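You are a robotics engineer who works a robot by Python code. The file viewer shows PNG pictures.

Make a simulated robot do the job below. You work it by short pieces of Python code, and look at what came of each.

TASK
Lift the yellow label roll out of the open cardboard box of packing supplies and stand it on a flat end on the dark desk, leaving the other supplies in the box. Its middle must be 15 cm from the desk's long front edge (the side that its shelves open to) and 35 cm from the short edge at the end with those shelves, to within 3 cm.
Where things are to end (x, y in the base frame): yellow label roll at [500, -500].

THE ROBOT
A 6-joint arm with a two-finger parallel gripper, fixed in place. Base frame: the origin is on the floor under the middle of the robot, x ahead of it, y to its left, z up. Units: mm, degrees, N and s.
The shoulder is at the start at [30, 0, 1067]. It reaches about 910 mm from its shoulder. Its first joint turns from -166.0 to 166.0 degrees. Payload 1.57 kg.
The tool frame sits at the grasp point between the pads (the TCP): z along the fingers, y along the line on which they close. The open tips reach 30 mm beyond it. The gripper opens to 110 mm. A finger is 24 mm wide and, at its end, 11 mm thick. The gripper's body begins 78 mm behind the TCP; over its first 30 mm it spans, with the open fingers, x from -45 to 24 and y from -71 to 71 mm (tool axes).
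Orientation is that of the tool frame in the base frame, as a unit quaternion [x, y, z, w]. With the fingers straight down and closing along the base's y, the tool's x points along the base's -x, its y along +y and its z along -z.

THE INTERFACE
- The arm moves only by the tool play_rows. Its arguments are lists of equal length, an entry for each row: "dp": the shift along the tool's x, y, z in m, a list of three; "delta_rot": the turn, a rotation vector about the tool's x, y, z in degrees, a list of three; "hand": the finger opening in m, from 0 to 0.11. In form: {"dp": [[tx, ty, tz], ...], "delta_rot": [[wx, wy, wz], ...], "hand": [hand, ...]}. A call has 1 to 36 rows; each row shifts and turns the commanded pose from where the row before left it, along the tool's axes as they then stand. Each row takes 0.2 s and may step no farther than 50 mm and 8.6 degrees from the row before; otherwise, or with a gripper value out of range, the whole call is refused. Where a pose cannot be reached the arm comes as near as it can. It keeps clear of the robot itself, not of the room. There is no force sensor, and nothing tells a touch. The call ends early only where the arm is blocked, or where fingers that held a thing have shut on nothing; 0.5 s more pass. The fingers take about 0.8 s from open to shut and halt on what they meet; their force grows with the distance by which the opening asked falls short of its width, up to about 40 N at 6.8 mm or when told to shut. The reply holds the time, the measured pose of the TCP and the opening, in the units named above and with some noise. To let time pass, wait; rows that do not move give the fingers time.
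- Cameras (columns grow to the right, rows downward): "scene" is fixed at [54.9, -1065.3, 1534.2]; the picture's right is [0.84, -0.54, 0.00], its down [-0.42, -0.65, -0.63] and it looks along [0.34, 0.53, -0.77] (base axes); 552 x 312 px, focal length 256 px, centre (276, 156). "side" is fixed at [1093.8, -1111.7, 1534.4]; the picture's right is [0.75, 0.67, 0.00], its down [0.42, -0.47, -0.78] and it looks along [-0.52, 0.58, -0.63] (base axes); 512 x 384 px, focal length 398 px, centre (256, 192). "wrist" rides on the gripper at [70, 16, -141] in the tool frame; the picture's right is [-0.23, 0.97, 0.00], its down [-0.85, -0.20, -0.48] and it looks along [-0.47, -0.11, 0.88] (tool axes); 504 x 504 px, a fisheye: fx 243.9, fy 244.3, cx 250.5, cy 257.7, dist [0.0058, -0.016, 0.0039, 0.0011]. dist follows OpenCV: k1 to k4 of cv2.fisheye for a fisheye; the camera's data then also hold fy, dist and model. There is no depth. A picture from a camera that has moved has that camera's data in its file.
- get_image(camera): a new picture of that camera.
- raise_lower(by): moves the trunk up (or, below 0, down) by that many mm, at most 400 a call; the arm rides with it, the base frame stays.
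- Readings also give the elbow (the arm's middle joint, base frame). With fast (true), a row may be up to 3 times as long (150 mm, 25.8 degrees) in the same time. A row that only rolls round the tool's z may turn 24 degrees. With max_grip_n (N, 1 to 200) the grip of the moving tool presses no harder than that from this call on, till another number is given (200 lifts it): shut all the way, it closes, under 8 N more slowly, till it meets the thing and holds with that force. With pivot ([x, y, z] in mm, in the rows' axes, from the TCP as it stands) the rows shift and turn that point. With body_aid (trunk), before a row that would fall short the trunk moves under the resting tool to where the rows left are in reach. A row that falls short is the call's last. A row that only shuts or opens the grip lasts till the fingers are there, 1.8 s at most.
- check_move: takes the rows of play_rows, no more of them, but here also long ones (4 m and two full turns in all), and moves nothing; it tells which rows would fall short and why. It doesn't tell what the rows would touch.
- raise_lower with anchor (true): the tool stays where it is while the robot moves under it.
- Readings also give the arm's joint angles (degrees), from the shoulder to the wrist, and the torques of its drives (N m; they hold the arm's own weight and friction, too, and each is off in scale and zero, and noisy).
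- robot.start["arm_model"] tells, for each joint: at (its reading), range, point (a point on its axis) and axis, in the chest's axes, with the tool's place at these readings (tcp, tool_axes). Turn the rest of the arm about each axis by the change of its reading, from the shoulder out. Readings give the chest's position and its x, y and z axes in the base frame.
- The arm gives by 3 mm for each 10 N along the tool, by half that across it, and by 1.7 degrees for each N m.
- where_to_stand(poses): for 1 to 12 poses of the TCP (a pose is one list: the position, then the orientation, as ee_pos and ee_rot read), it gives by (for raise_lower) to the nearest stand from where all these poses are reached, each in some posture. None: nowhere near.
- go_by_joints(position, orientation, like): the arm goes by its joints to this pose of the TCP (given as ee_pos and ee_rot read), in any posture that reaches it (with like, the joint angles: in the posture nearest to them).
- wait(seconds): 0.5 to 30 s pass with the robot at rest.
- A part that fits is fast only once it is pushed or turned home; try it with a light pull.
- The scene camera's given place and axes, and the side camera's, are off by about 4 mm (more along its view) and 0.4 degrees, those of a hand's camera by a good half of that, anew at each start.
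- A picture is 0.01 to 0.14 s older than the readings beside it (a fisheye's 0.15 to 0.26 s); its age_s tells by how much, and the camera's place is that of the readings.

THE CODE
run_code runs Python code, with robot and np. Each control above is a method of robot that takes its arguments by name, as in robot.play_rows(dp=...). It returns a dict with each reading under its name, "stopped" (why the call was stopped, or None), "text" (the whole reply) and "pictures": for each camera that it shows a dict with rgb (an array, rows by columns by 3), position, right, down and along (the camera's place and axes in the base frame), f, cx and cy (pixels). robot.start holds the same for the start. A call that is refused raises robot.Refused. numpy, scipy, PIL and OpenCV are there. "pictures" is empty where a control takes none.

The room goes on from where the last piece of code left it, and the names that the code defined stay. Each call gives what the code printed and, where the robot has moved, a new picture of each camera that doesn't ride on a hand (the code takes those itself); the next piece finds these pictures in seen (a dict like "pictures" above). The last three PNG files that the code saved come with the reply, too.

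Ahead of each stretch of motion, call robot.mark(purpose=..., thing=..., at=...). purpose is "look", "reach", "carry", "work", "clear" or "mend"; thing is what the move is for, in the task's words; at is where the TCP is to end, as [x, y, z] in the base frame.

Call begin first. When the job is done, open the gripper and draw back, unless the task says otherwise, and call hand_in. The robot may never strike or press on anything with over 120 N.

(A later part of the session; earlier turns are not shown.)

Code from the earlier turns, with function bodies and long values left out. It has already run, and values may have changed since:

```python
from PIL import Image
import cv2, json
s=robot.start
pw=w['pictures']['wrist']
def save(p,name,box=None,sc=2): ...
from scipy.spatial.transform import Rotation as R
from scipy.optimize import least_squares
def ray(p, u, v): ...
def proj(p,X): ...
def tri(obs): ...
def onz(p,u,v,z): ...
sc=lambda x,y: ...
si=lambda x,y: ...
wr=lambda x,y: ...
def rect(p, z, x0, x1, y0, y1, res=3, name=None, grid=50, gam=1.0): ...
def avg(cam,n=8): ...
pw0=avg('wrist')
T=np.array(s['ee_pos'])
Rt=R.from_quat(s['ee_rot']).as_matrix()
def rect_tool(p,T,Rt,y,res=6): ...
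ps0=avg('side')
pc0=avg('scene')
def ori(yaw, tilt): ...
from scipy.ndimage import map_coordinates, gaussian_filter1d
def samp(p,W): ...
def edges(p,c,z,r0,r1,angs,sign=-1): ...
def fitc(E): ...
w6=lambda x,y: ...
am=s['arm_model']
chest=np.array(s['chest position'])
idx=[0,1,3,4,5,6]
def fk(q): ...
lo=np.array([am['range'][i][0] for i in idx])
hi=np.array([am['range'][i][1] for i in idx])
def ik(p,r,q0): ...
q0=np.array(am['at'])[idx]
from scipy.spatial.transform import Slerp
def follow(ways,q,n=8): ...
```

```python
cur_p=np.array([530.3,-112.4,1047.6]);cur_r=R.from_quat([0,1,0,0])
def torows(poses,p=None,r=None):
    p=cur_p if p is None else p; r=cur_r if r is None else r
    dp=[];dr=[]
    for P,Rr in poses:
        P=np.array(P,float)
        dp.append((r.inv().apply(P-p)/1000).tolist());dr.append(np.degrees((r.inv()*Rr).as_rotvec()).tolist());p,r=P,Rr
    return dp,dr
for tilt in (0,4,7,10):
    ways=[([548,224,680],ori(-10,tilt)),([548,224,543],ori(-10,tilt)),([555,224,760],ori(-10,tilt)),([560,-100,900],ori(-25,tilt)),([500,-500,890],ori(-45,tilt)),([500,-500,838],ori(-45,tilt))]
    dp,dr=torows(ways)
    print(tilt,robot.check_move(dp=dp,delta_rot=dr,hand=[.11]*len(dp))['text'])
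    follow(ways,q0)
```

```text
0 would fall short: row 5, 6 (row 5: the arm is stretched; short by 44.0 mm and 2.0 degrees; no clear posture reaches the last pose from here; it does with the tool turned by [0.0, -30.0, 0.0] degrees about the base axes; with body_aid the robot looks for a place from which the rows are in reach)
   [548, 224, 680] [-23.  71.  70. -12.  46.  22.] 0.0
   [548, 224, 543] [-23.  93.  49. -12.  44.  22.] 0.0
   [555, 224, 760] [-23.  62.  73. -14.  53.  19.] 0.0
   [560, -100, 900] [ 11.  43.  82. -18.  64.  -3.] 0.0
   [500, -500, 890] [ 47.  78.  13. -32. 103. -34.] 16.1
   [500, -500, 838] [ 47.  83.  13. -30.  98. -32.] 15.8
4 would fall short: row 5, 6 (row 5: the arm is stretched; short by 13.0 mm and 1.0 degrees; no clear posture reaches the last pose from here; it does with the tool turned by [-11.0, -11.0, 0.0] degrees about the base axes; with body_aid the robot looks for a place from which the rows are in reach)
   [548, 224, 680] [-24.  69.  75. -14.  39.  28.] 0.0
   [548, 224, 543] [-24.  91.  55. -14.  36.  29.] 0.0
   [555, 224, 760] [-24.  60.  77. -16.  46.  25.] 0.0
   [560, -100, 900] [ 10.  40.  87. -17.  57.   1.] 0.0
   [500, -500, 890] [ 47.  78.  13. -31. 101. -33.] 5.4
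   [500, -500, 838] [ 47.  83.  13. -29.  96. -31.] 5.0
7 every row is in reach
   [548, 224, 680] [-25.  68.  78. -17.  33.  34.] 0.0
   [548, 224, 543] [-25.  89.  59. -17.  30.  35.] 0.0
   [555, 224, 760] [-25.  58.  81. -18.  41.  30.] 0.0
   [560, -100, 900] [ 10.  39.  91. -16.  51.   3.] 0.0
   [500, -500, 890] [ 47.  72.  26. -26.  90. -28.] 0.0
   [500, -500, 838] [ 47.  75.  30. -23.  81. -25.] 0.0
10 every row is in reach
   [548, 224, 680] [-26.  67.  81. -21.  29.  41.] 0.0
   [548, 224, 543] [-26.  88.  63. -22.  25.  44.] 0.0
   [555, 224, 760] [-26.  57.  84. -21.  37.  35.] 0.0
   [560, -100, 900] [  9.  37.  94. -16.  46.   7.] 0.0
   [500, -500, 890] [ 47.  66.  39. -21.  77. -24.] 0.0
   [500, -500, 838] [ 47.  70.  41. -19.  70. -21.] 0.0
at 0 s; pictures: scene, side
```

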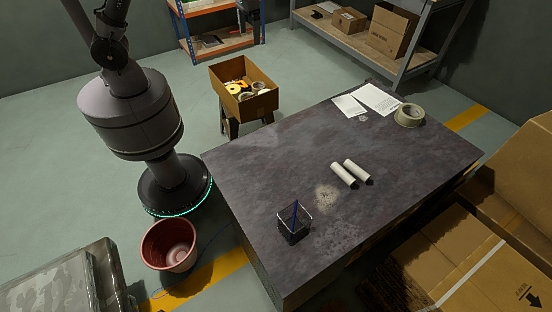

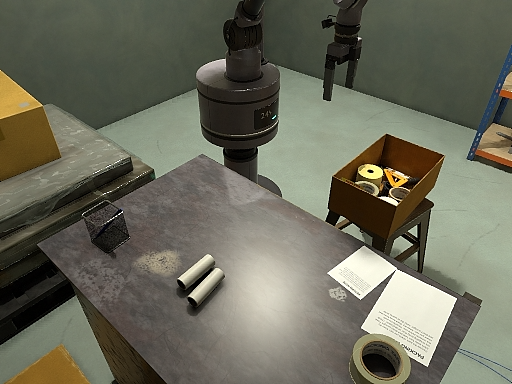

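```python
from math import comb
def curve(ctrl,r1,n):
    C=np.array([cur_p]+[np.array(c,float) for c in ctrl]);m=len(C)-1
    u=np.linspace(0,1,400);B=sum(comb(m,i)*np.outer(u**i*(1-u)**(m-i),C[i]) for i in range(m+1))
    L=np.r_[0,np.cumsum(np.linalg.norm(np.diff(B,axis=0),axis=1))]
    sl=Slerp([0,1],R.concatenate([cur_r,r1]));out=[]
    for k in range(1,n+1):
        f=min(1,(1-np.cos(np.pi*k/n))/2)
        out.append((np.array([np.interp(f*L[-1],L,B[:,i]) for i in range(3)]),sl(f)))
    return out
def play(poses,hand,**kw):
    global cur_p,cur_r,last
    dp,dr=torows(poses)
    h=hand if isinstance(hand,list) else [hand]*len(dp)
    last=robot.play_rows(dp=dp,delta_rot=dr,hand=h,**kw)
    cur_p,cur_r=np.array(poses[-1][0],float),poses[-1][1]
    print(last['text']);print('cmd',cur_p,'rot err',np.degrees((R.from_quat(last['ee_rot'])*cur_r.inv()).as_rotvec()).round(2))
    return last
G=ori(-10,10)
robot.mark(purpose='reach',thing='yellow label roll',at=[549,224,541])
r1=play(curve([[545,200,900],[549,224,680]],G,18),.11)
pw1=avg('wrist',6)
save(pw1,'a.png')
rect(pw1,548,460,700,90,370,4,'b.png',gam=.7)
```

```text
time: 4.0
ee_pos: [549.7, 224.5, 679.8]
ee_rot: [0.086, 0.993, -0.008, 0.085]
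gripper_width: 109.8
joint angles: [-25.8, 67.1, 0.0, 80.3, -21.2, 29.2, 40.5]
joint torques: [1.13, -22.24, 0.14, -4.46, 0.01, -0.12, 0.08]
elbow: [327.9, 143.0, 1167.0]
joints allow a turn about the tool's z of: [130.0, -210.0]
trunk travel left (down, up): [-60.0, 530.0]
chest position: [-0.5, -0.4, 1066.9]
chest axes: [[1.0, 0.0, -0.0001], [0.0, 1.0, -0.0001], [0.0001, 0.0001, 1.0]]
cmd [549. 224. 680.] rot err [-0.04  0.22  0.09]
wrist pos sd [0.00000000e+00 0.00000000e+00 1.13686838e-13]
at 4 s; pictures: scene, side, a.png, b.png
```

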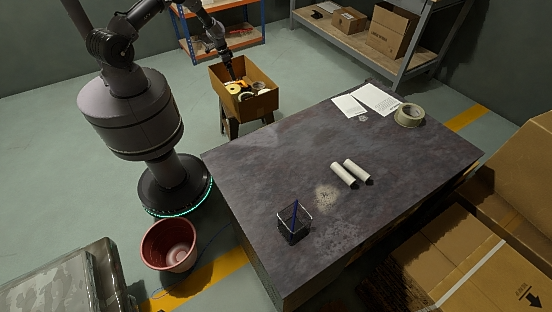

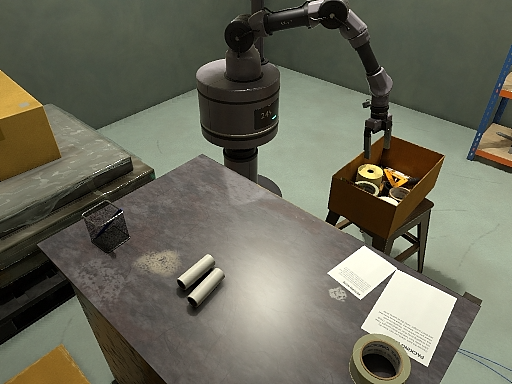

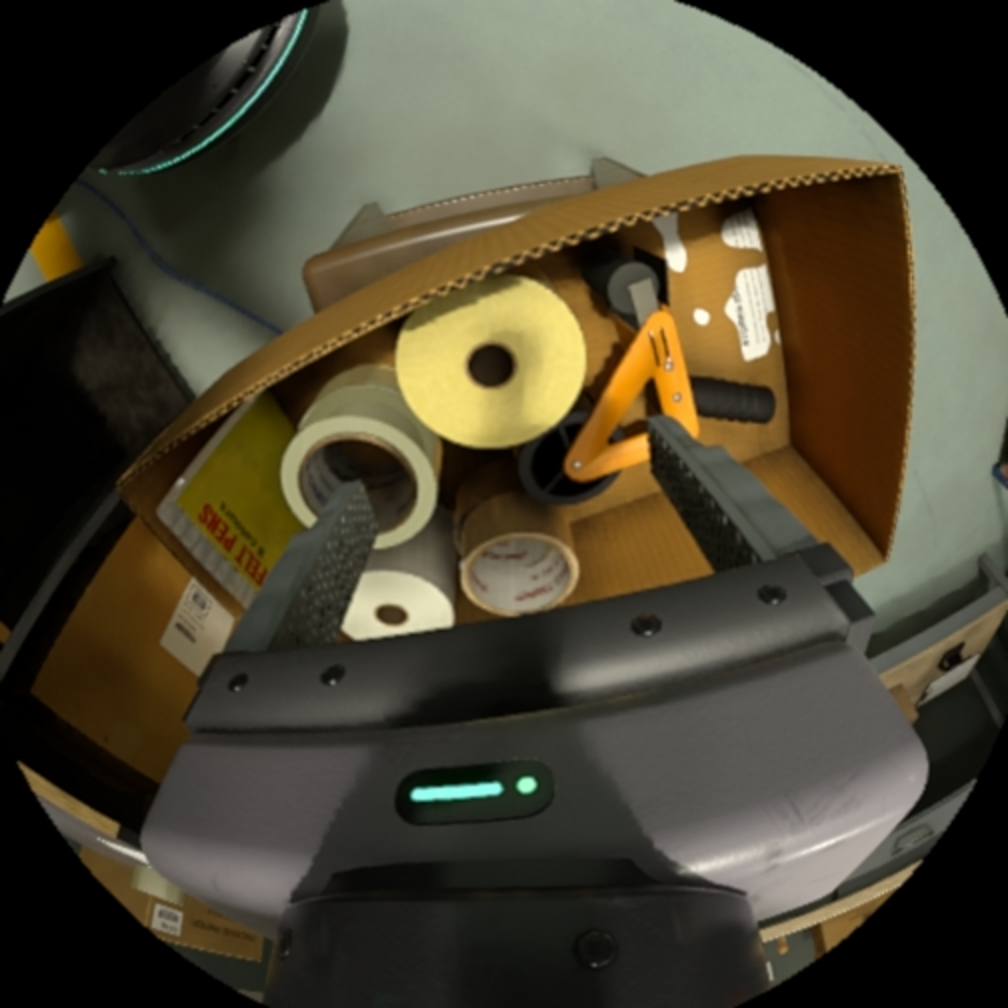

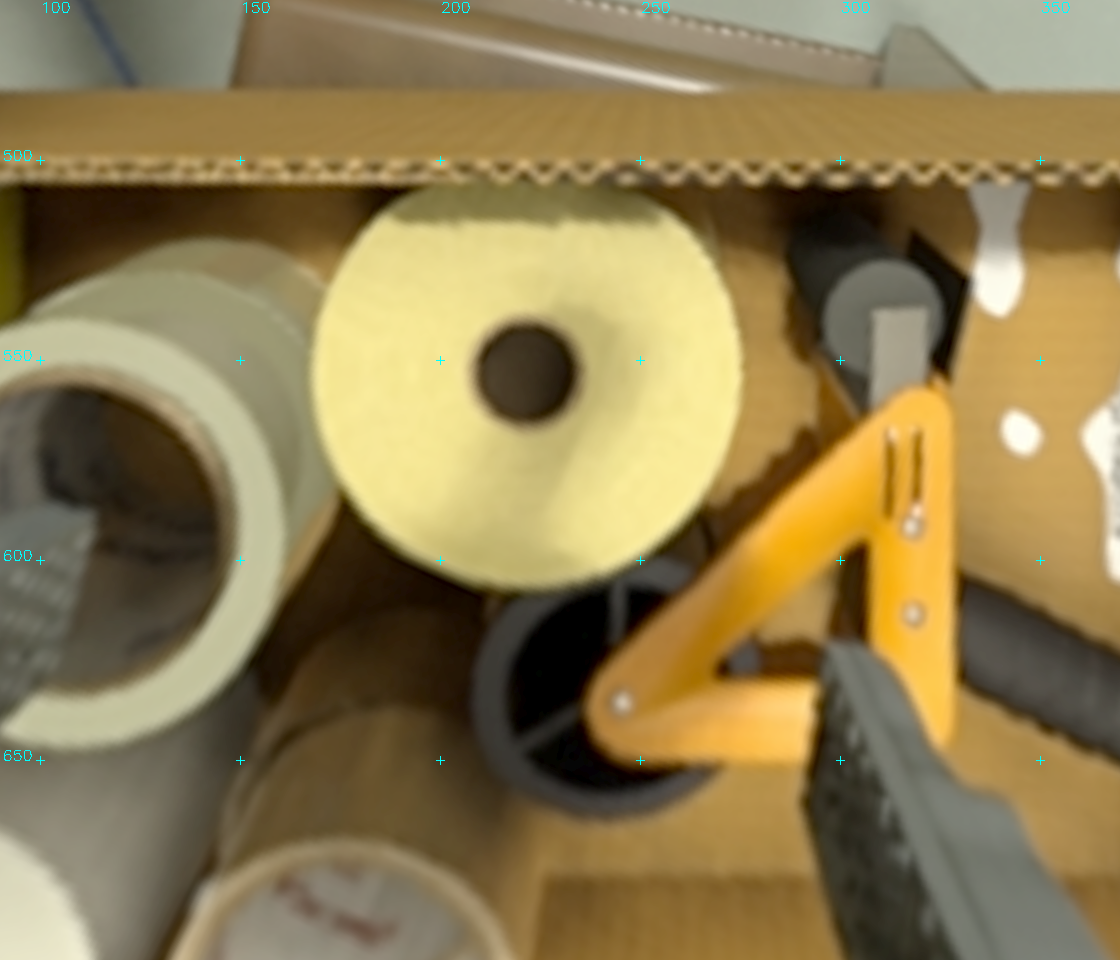

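```python
for z in (548,552,556):
    for nm,p in (('w0',pw0),('w1',pw1),('side',ps0),('scene',pc0)):
        c={'w0':(551,226),'w1':(553,222),'side':(550,221),'scene':(550,227)}[nm]
        uv=proj(p,[*c,548])[0];c=onz(p,*uv,z)
        print(z,nm,fitc(edges(p,c,z,46,61,range(-130,130,4))),fitc(edges(p,c,z,5,20,range(0,360,10),1)))
def crop(p,box,scl,gam=.7,step=5):
    im=Image.fromarray((255*(np.asarray(p['rgb'],float).clip(0,255)/255)**gam).astype(np.uint8)).crop(box)
    im=np.array(im.resize((im.width*scl,im.height*scl),Image.BICUBIC))
    return im
A=np.hstack([crop(pw0,(155,230,205,290),10),crop(pw0,(310,195,360,255),10)])
B=np.hstack([crop(pw1,(155,230,205,290),10),crop(pw1,(310,195,360,255),10)])
T1=np.array(r1['ee_pos']);R1=R.from_quat(r1['ee_rot'])
print(R1.inv().apply(pw1['position']-T1))
for y,(bx,by,off) in ((-55,(155,230,0)),(55,(310,195,500))):
    for x in (-12,12):
        for z in (30,15,0,-15):
            u=proj(pw0,T+Rt@np.array([x,y,z]))[0]
            for I in (A,B): cv2.drawMarker(I,(int((u[0]-bx)*10+off),int((u[1]-by)*10)),(255,0,0),cv2.MARKER_CROSS,8,1)
Image.fromarray(np.vstack([A,B])).save('a.png')
save(seen['side'],'b.png',(335,90,435,210),9)
```

```text
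548 w0 (array([550.71, 226.19,  53.54]), np.float64(0.25)) (array([550.68, 225.83,  12.04]), np.float64(0.16))
548 w1 (array([553.19, 221.58,  53.69]), np.float64(0.1)) (array([553.27, 221.51,  12.96]), np.float64(0.12))
548 side (array([549.53, 221.12,  53.08]), np.float64(0.67)) (array([550.13, 221.08,  12.1 ]), np.float64(0.42))
548 scene (array([552.31, 227.19,  52.52]), np.float64(0.96)) (array([550.62, 227.66,  11.27]), np.float64(0.42))
552 w0 (array([550.15, 224.17,  53.21]), np.float64(0.26)) (array([550.12, 223.82,  11.96]), np.float64(0.14))
552 w1 (array([551.78, 222.12,  52.86]), np.float64(0.1)) (array([551.85, 222.05,  12.76]), np.float64(0.12))
552 side (array([551.72, 215.71,  52.86]), np.float64(0.68)) (array([552.34, 215.68,  12.06]), np.float64(0.42))
552 scene (array([550.3 , 221.94,  52.3 ]), np.float64(0.96)) (array([548.62, 222.43,  11.23]), np.float64(0.43))
556 w0 (array([549.59, 222.14,  52.88]), np.float64(0.25)) (array([549.57, 221.79,  11.89]), np.float64(0.13))
556 w1 (array([550.36, 222.65,  52.03]), np.float64(0.09)) (array([550.43, 222.58,  12.56]), np.float64(0.13))
556 side (array([553.94, 210.31,  52.64]), np.float64(0.69)) (array([554.54, 210.28,  12.01]), np.float64(0.41))
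556 scene (array([548.29, 216.71,  52.09]), np.float64(0.94)) (array([546.6 , 217.19,  11.17]), np.float64(0.43))
[  69.37530353   15.69655133 -140.76855308]
at 4 s; pictures: a.png, b.png
```

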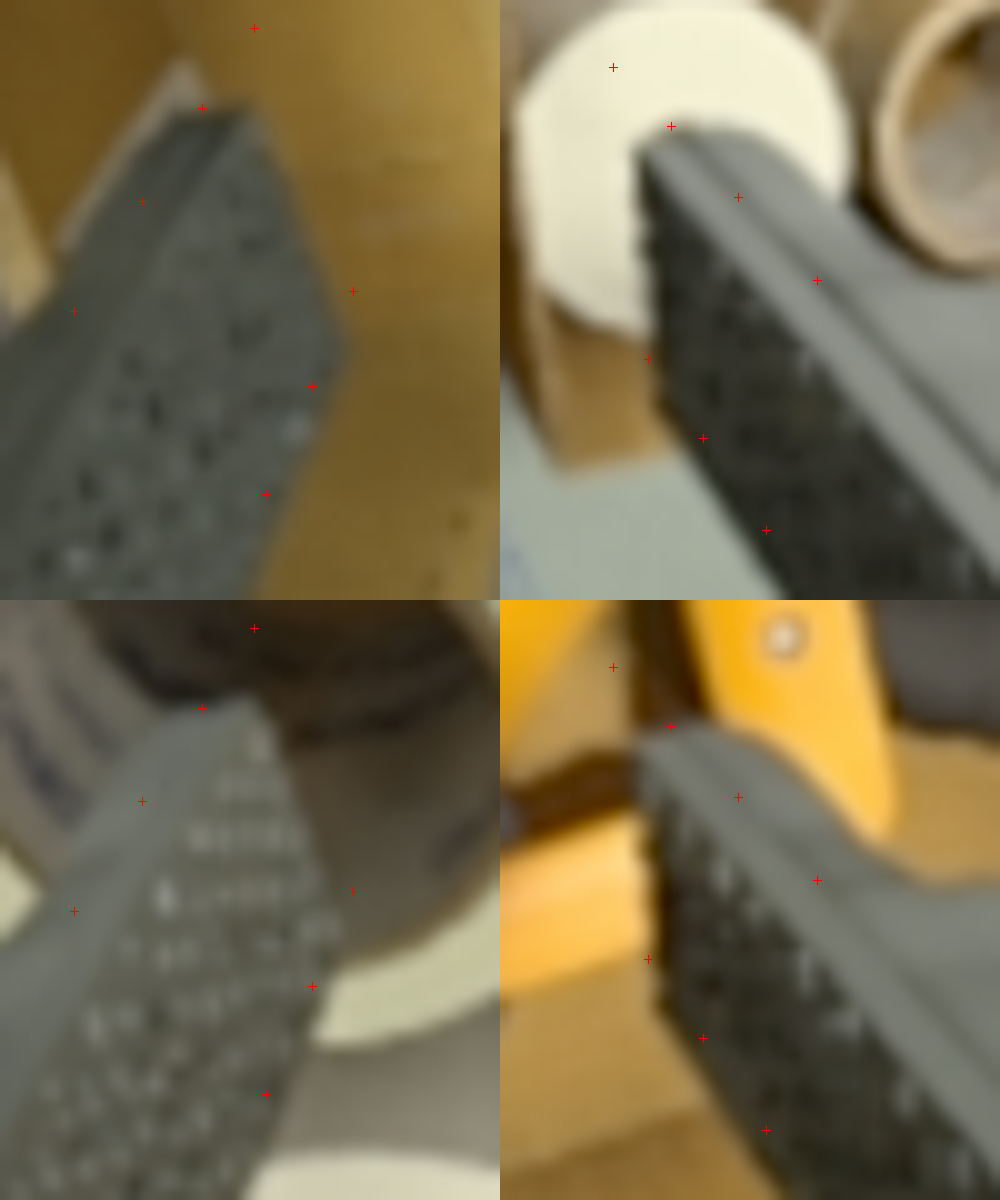

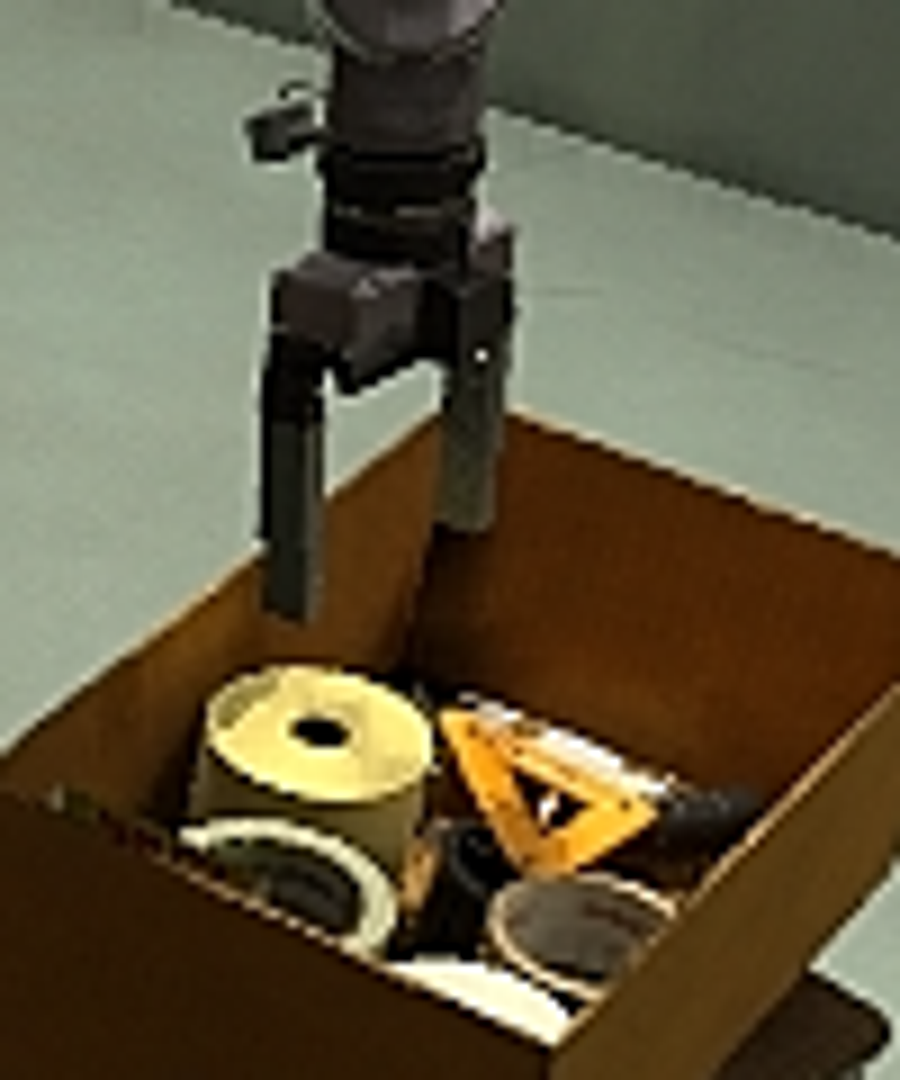

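```python
tips={'L+':(180.2,240.0),'L-':(189.6,264.3),'R+':(323.6,209.5),'R-':(325.8,235.5)}
def tipfit(p,Rr):
    rs={k:ray(p,*v) for k,v in tips.items()}
    def f(q):
        o=[]
        for k in tips:
            W=q[:3]+Rr.apply([q[3]*(1 if k[1]=='+' else -1),54.9*(1 if k[0]=='R' else -1),0])
            o+=list(proj(p,W)[0]-tips[k])
        return o
    o=least_squares(f,np.r_[cur_p+Rr.apply([0,0,30]),12]);return o.x,o.fun
x,fu=tipfit(pw1,R1);print(x.round(2),fu.round(2),R1.inv().apply(x[:3]-T1))
W0=lambda x,y:(pw0,280+x/6,110+y/6)
W1=lambda x,y:(pw1,x/2,y/2)
print('c1',tri([wr(598,275),W1(120,485)]),'c4',tri([wr(889,260),W1(903,166)]),'c3',tri([wr(889,432),W1(890,560)]))
print('roller',tri([W0(682,220),W1(635,289)]),'screw',tri([W0(580,437),W1(577,465)]),tri([W0(705,377),W1(677,397)]))
print('clear',tri([wr(671,339),W1(358,483)]))
print(onz(pw1,240,138,613),onz(pw1,180,166,613))
```

```text
[556.73 223.89 655.34  10.79] [ 0.09  0.24 -0.1  -0.32 -0.34 -0.2   0.37  0.29] [-2.76250899  0.64064128 25.30171488]
c1 (array([489.2,  10.3, 613.3]), [3.0, 3.0]) c4 (array([493. , 461.7, 605.5]), [0.6, 0.6]) c3 (array([755.7, 448.1, 620.1]), [0.4, 0.4])
roller (array([548.6, 317.3, 518.6]), [0.6, 0.6]) screw (array([652.9, 243.9, 521.5]), [0.5, 0.5]) (array([631.4, 325.8, 516.3]), [0.4, 0.4])
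clear (array([591.1, 108.2, 543.5]), [0.7, 0.7])
[493.  241.4 613. ] [492.9 187.5 613. ]
at 4 s; pictures: none, as the robot has not moved
```

```python
robot.mark(purpose='reach',thing='yellow label roll',at=[547,222,545])
r2=play(curve([[546.8,221.9,588]],G,7),.11)
pw2=avg('wrist',6)
R2=R.from_quat(r2['ee_rot'])
x2,fu=tipfit(pw2,R2);print('tips',x2.round(2),fu.round(2))
u=G.apply([0,1,0]);fw=np.array([u[1],-u[0],0])
for z in (548,551,554,557):
    c,e=fitc(edges(pw2,onz(pw2,*proj(pw2,[551.3,222.3,553])[0],z),z,47,59,list(range(-135,-118,2))+list(range(-60,45,3))+list(range(100,135,2))))
    h,e2=fitc(edges(pw2,c,z,6,20,range(0,360,10),1))
    d=np.r_[c[:2],z]-x2[:3]
    print(z,c,e,h,e2,'side',round(d@u,2),'fwd',round(d@fw,2))
save(pw2,'a.png',(110,110,400,340),4)
```

```text
time: 5.7
ee_pos: [547.8, 223.3, 587.4]
ee_rot: [0.087, 0.993, -0.007, 0.086]
gripper_width: 109.8
joint angles: [-25.8, 80.6, 0.0, 70.5, -22.3, 25.0, 43.9]
joint torques: [0.83, -22.42, 0.29, -4.11, -0.05, -0.1, 0.05]
elbow: [338.0, 151.2, 1086.6]
joints allow a turn about the tool's z of: [130.0, -210.0]
trunk travel left (down, up): [-60.0, 530.0]
chest position: [-0.6, -0.5, 1066.9]
chest axes: [[1.0, 0.0, 0.0], [0.0, 1.0, 0.0], [0.0, 0.0, 1.0]]
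cmd [546.8 221.9 588. ] rot err [ 0.08  0.09 -0.01]
wrist pos sd [0.00000000e+00 0.00000000e+00 1.13686838e-13]
tips [553.51 223.78 562.4   10.79] [ 0.1   0.23 -0.12 -0.31 -0.33 -0.2   0.37  0.29]
548 [550.6  222.67  53.83] 0.14 [550.8  222.27  12.95] 0.11 side -1.6 fwd -2.67
551 [548.92 223.26  52.86] 0.13 [549.16 222.84  12.74] 0.12 side -1.31 fwd -4.43
554 [547.25 223.86  51.88] 0.1 [547.46 223.47  12.48] 0.11 side -1.01 fwd -6.18
557 [545.7  224.37  50.99] 0.12 [545.78 224.07  12.25] 0.1 side -0.78 fwd -7.79
at 6 s; pictures: scene, side, a.png
```

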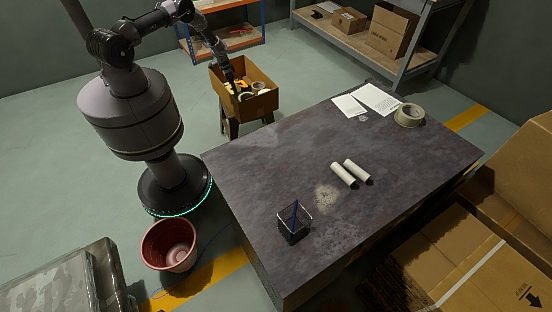

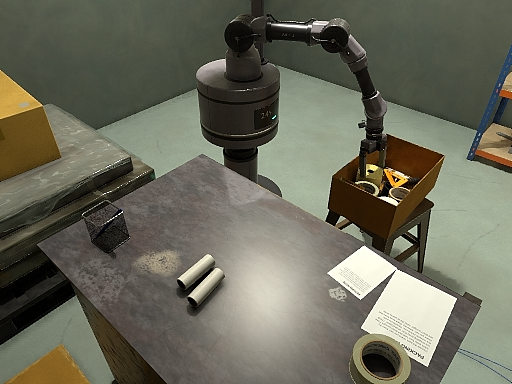

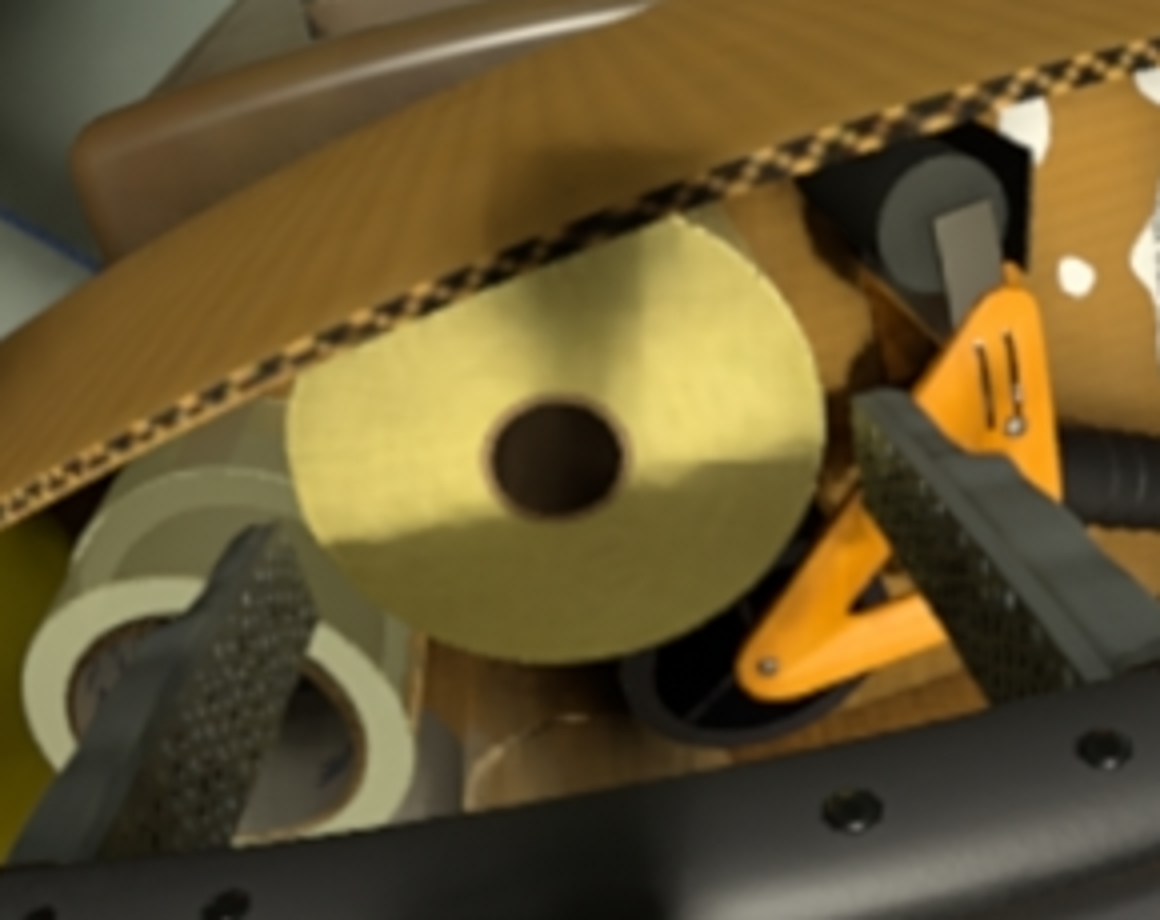

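```python
tg=cur_p-1.3*u-0.6*fw
poses=[(np.r_[tg[:2],z],G) for z in (586.5,584,580.5,576,571,565,558,552,547.5,545)]
r3=play(poses,.11)
pw3=avg('wrist',6)
x3,fu=tipfit(pw3,R.from_quat(r3['ee_rot']));print('tips',x3.round(2))
for z in (548,551,554):
    h,e2=fitc(edges(pw3,onz(pw3,*proj(pw3,[549,223,551])[0],z),z,6,20,range(-120,120,10),1))
    c,e=fitc(edges(pw3,h,z,48,57,list(range(-60,45,3))))
    d=np.r_[h[:2],z]-x3[:3]
    print(z,c,e,h,e2,'side',round(d@u,2),'fwd',round(d@fw,2))
save(pw3,'a.png',(110,110,400,340),4)
save(robot.get_image(camera='side')['pictures']['side'],'b.png',(320,110,450,240),8)
```

```text
time: 8.2
ee_pos: [546.7, 220.4, 544.6]
ee_rot: [0.087, 0.993, -0.007, 0.086]
gripper_width: 109.8
joint angles: [-25.7, 87.3, 0.0, 64.3, -22.5, 24.3, 44.3]
joint torques: [0.96, -21.55, 0.19, -4.6, 0.06, -0.02, -0.01]
elbow: [339.3, 147.8, 1045.8]
joints allow a turn about the tool's z of: [130.0, -220.0]
trunk travel left (down, up): [-60.0, 530.0]
chest position: [-0.6, -0.5, 1066.9]
chest axes: [[1.0, 0.0, 0.0], [0.0, 1.0, 0.0], [0.0, 0.0, 1.0]]
cmd [545.98337272 220.72393883 545.        ] rot err [ 0.08  0.09 -0.01]
wrist pos sd [5.68434189e-14 0.00000000e+00 0.00000000e+00]
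tips [554.45 221.76 520.13  10.79]
548 [546.67 221.53  59.72] 2.05 [555.9  221.05  13.34] 0.06 side -0.44 fwd 1.55
551 [545.26 222.15  58.53] 1.88 [553.53 221.85  13.02] 0.08 side -0.07 fwd -0.92
554 [551.12 221.61  51.07] 2.25 [551.17 222.63  12.69] 0.05 side 0.29 fwd -3.38
at 8 s; pictures: scene, side, a.png, b.png
```

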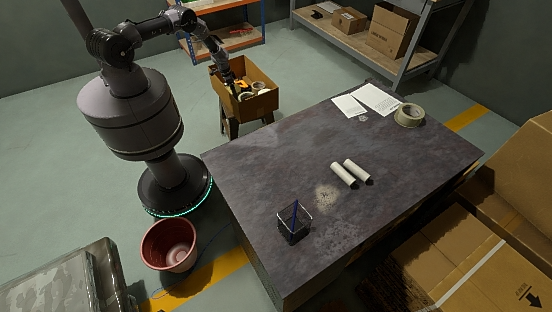

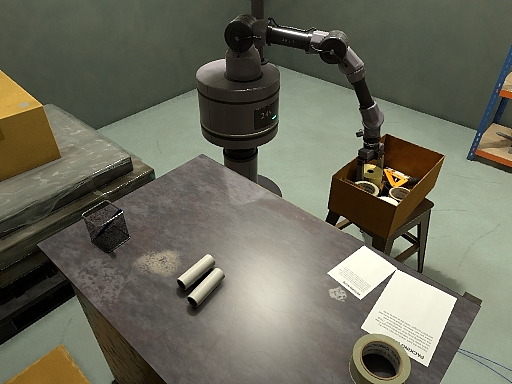

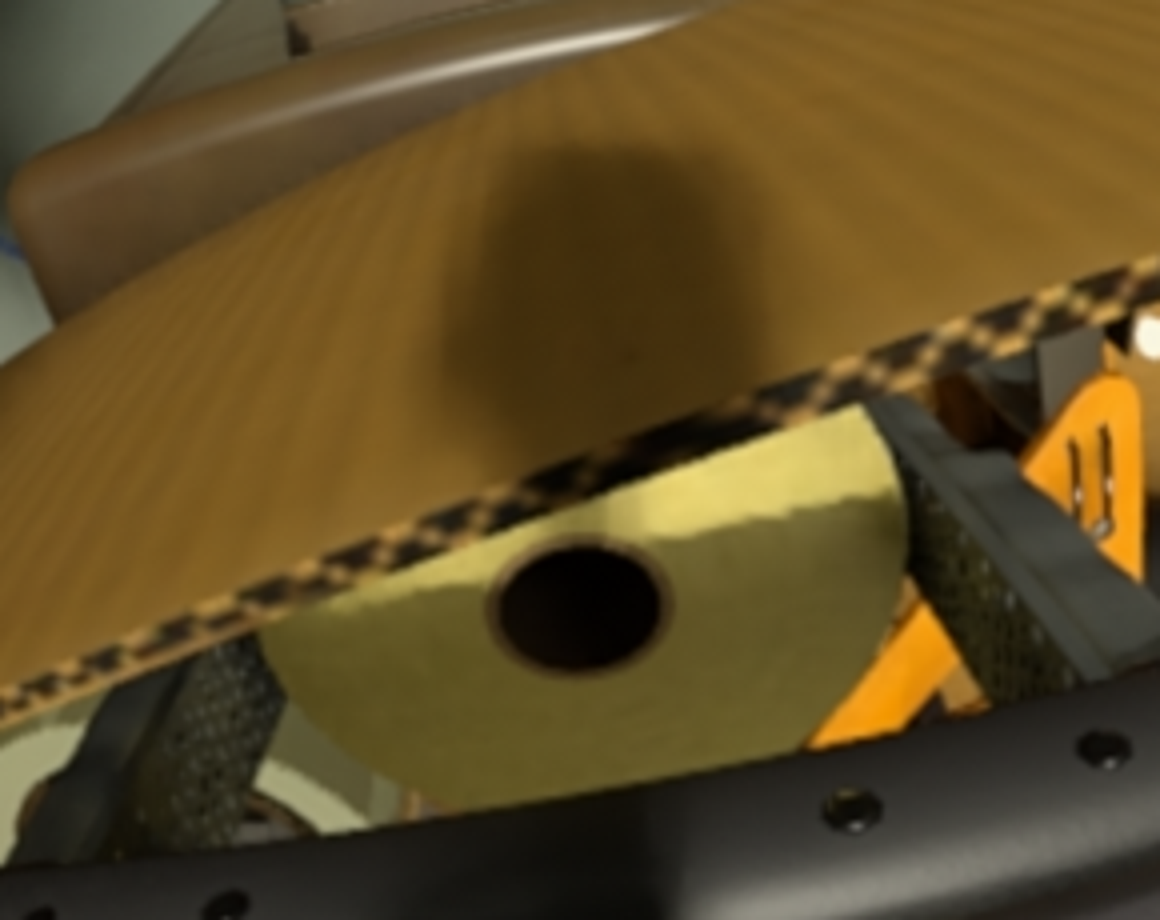

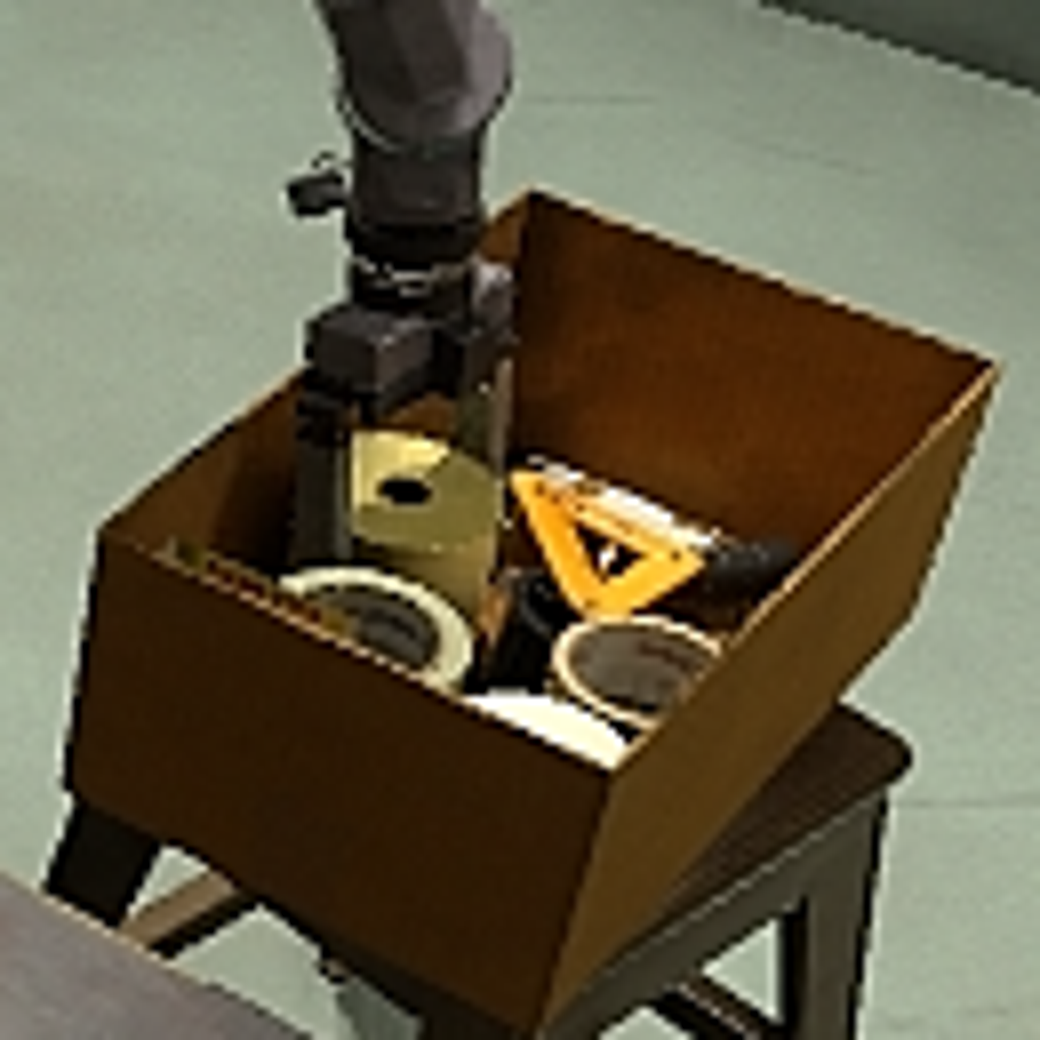

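```python
r4=play([(cur_p,G)],0.0)
pw4=avg('wrist',3)
if 98<r4['gripper_width']<108:
    robot.mark(purpose='carry',thing='yellow label roll',at=[500,-500,838])
    r5=play(curve([[551,221.5,580],[552,222,750]],G,12),0.0)
    pw5=avg('wrist',4)
    Image.fromarray(np.vstack([crop(pw4,(110,170,400,340),3),crop(pw5,(110,170,400,340),3)])).save('a.png')
    ps5=avg('side',4);pc5=avg('scene',4)
    save(ps5,'b.png',(310,80,460,240),7)
```

```text
time: 9.5
ee_pos: [547.1, 220.8, 544.7]
ee_rot: [0.087, 0.993, -0.008, 0.085]
gripper_width: 102.5
joint angles: [-25.7, 87.4, 0.0, 64.0, -22.6, 24.6, 44.3]
joint torques: [0.38, -22.4, 0.35, -5.18, -0.03, -0.8, 0.07]
elbow: [339.4, 147.1, 1047.2]
joints allow a turn about the tool's z of: [130.0, -220.0]
trunk travel left (down, up): [-60.0, 530.0]
chest position: [-0.7, -0.6, 1066.9]
chest axes: [[1.0, 0.0, 0.0001], [0.0, 1.0, 0.0001], [-0.0001, -0.0001, 1.0]]
cmd [545.98337272 220.72393883 545.        ] rot err [-0.03  0.22 -0.02]
wrist pos sd [5.68434189e-14 0.00000000e+00 0.00000000e+00]
time: 12.2
ee_pos: [554.0, 221.7, 750.1]
ee_rot: [0.086, 0.993, -0.008, 0.085]
gripper_width: 102.5
joint angles: [-25.5, 58.1, 0.0, 84.0, -20.6, 35.1, 36.2]
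joint torques: [0.78, -24.67, 0.25, -7.26, -0.16, -0.36, 0.07]
elbow: [311.7, 134.4, 1218.7]
joints allow a turn about the tool's z of: [130.0, -210.0]
trunk travel left (down, up): [-60.0, 530.0]
chest position: [-0.2, -0.3, 1066.9]
chest axes: [[1.0, 0.0, -0.0005], [0.0, 1.0, -0.0002], [0.0005, 0.0002, 1.0]]
cmd [552. 222. 750.] rot err [-0.04  0.22  0.09]
wrist pos sd [0. 0. 0.]
side pos sd [0. 0. 0.]
scene pos sd [0. 0. 0.]
at 12 s; pictures: scene, side, a.png, b.png
```

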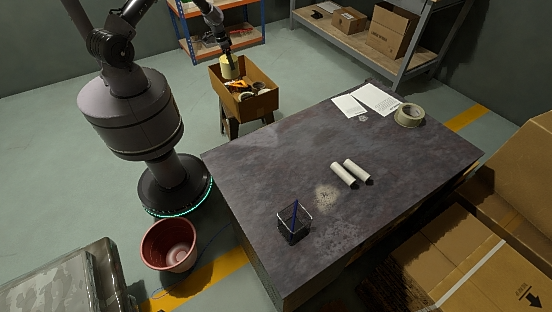

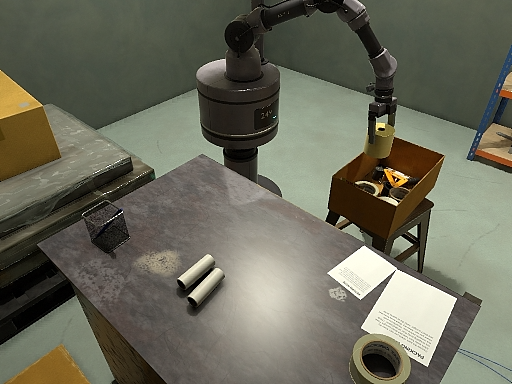

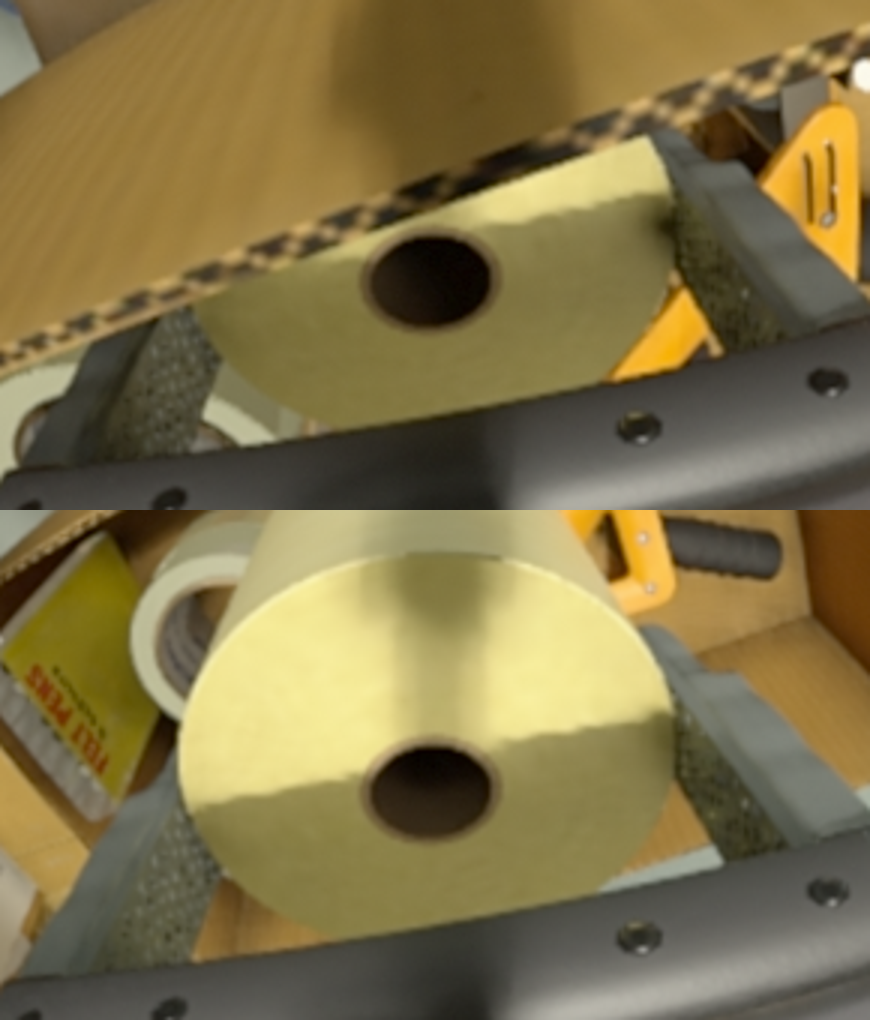

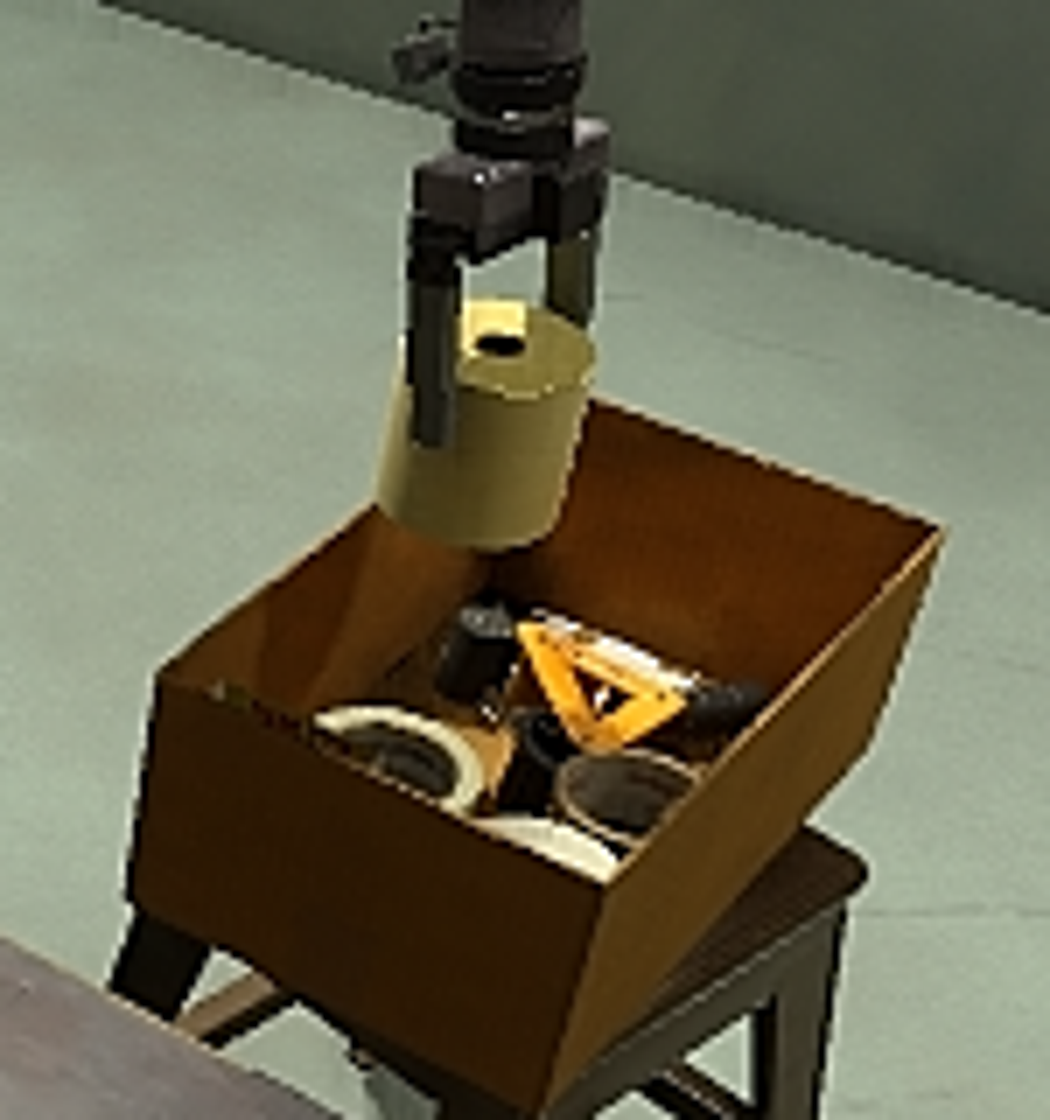

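```python
H=ori(-45,10)
poses=curve([[555,215,900],[570,-130,960],[497,-490,960],[496.5,-496.5,866]],H,26)
print(np.array([p for p,_ in poses]).round(0)[::2])
dp,dr=torows(poses);print(max(np.linalg.norm(dp,axis=1)))
ck=robot.check_move(dp=dp,delta_rot=dr,hand=[0.]*len(dp));print(ck['text'])
if 'every row' in ck['text'] and max(np.linalg.norm(dp,axis=1))>0.0495:
    poses=curve([[555,215,900],[570,-130,960],[497,-490,960],[496.5,-496.5,866]],H,30)
if 'every row' in ck['text']:
    robot.mark(purpose='carry',thing='yellow label roll',at=[497,-497,838])
    r6=play(poses,0.0)
    pw6=avg('wrist',4);ps6=avg('side',6);pc6=avg('scene',6)
    save(pw6,'a.png')
    save(ps6,'b.png',(190,120,320,260),8)
    save(pc6,'c.png',(260,75,360,175),10)
```

```text
[[ 552.  222.  753.]
 [ 553.  217.  776.]
 [ 554.  192.  814.]
 [ 554.  140.  852.]
 [ 553.   67.  884.]
 [ 550.  -22.  908.]
 [ 544. -117.  924.]
 [ 535. -214.  932.]
 [ 525. -305.  933.]
 [ 515. -384.  926.]
 [ 505. -447.  911.]
 [ 498. -485.  889.]
 [ 497. -496.  869.]]
0.04893601549389874
every row is in reach
time: 17.8
ee_pos: [498.4, -488.8, 883.9]
ee_rot: [0.373, 0.924, -0.03, 0.084]
gripper_width: 0.1
joint angles: [46.5, 63.0, 0.0, 45.8, -19.0, 71.9, -22.7]
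joint torques: [-0.49, -21.68, 0.31, -6.18, 0.56, 0.12, 0.02]
elbow: [252.1, -233.5, 1189.8]
joints allow a turn about the tool's z of: [190.0, -150.0]
trunk travel left (down, up): [-60.0, 530.0]
chest position: [-0.6, -0.6, 1066.9]
chest axes: [[1.0, 0.0, 0.0001], [0.0, 1.0, 0.0001], [-0.0001, -0.0001, 1.0]]
stopped in row 24: the held thing left the tool; the commanded pose is now the measured one
cmd [ 496.5 -496.5  866. ] rot err [ 0.14 -0.45  1.07]
wrist pos sd [0. 0. 0.]
side pos sd [0.00000000e+00 0.00000000e+00 2.27373675e-13]
scene pos sd [0. 0. 0.]
at 18 s; pictures: scene, side, a.png, b.png, c.png
```

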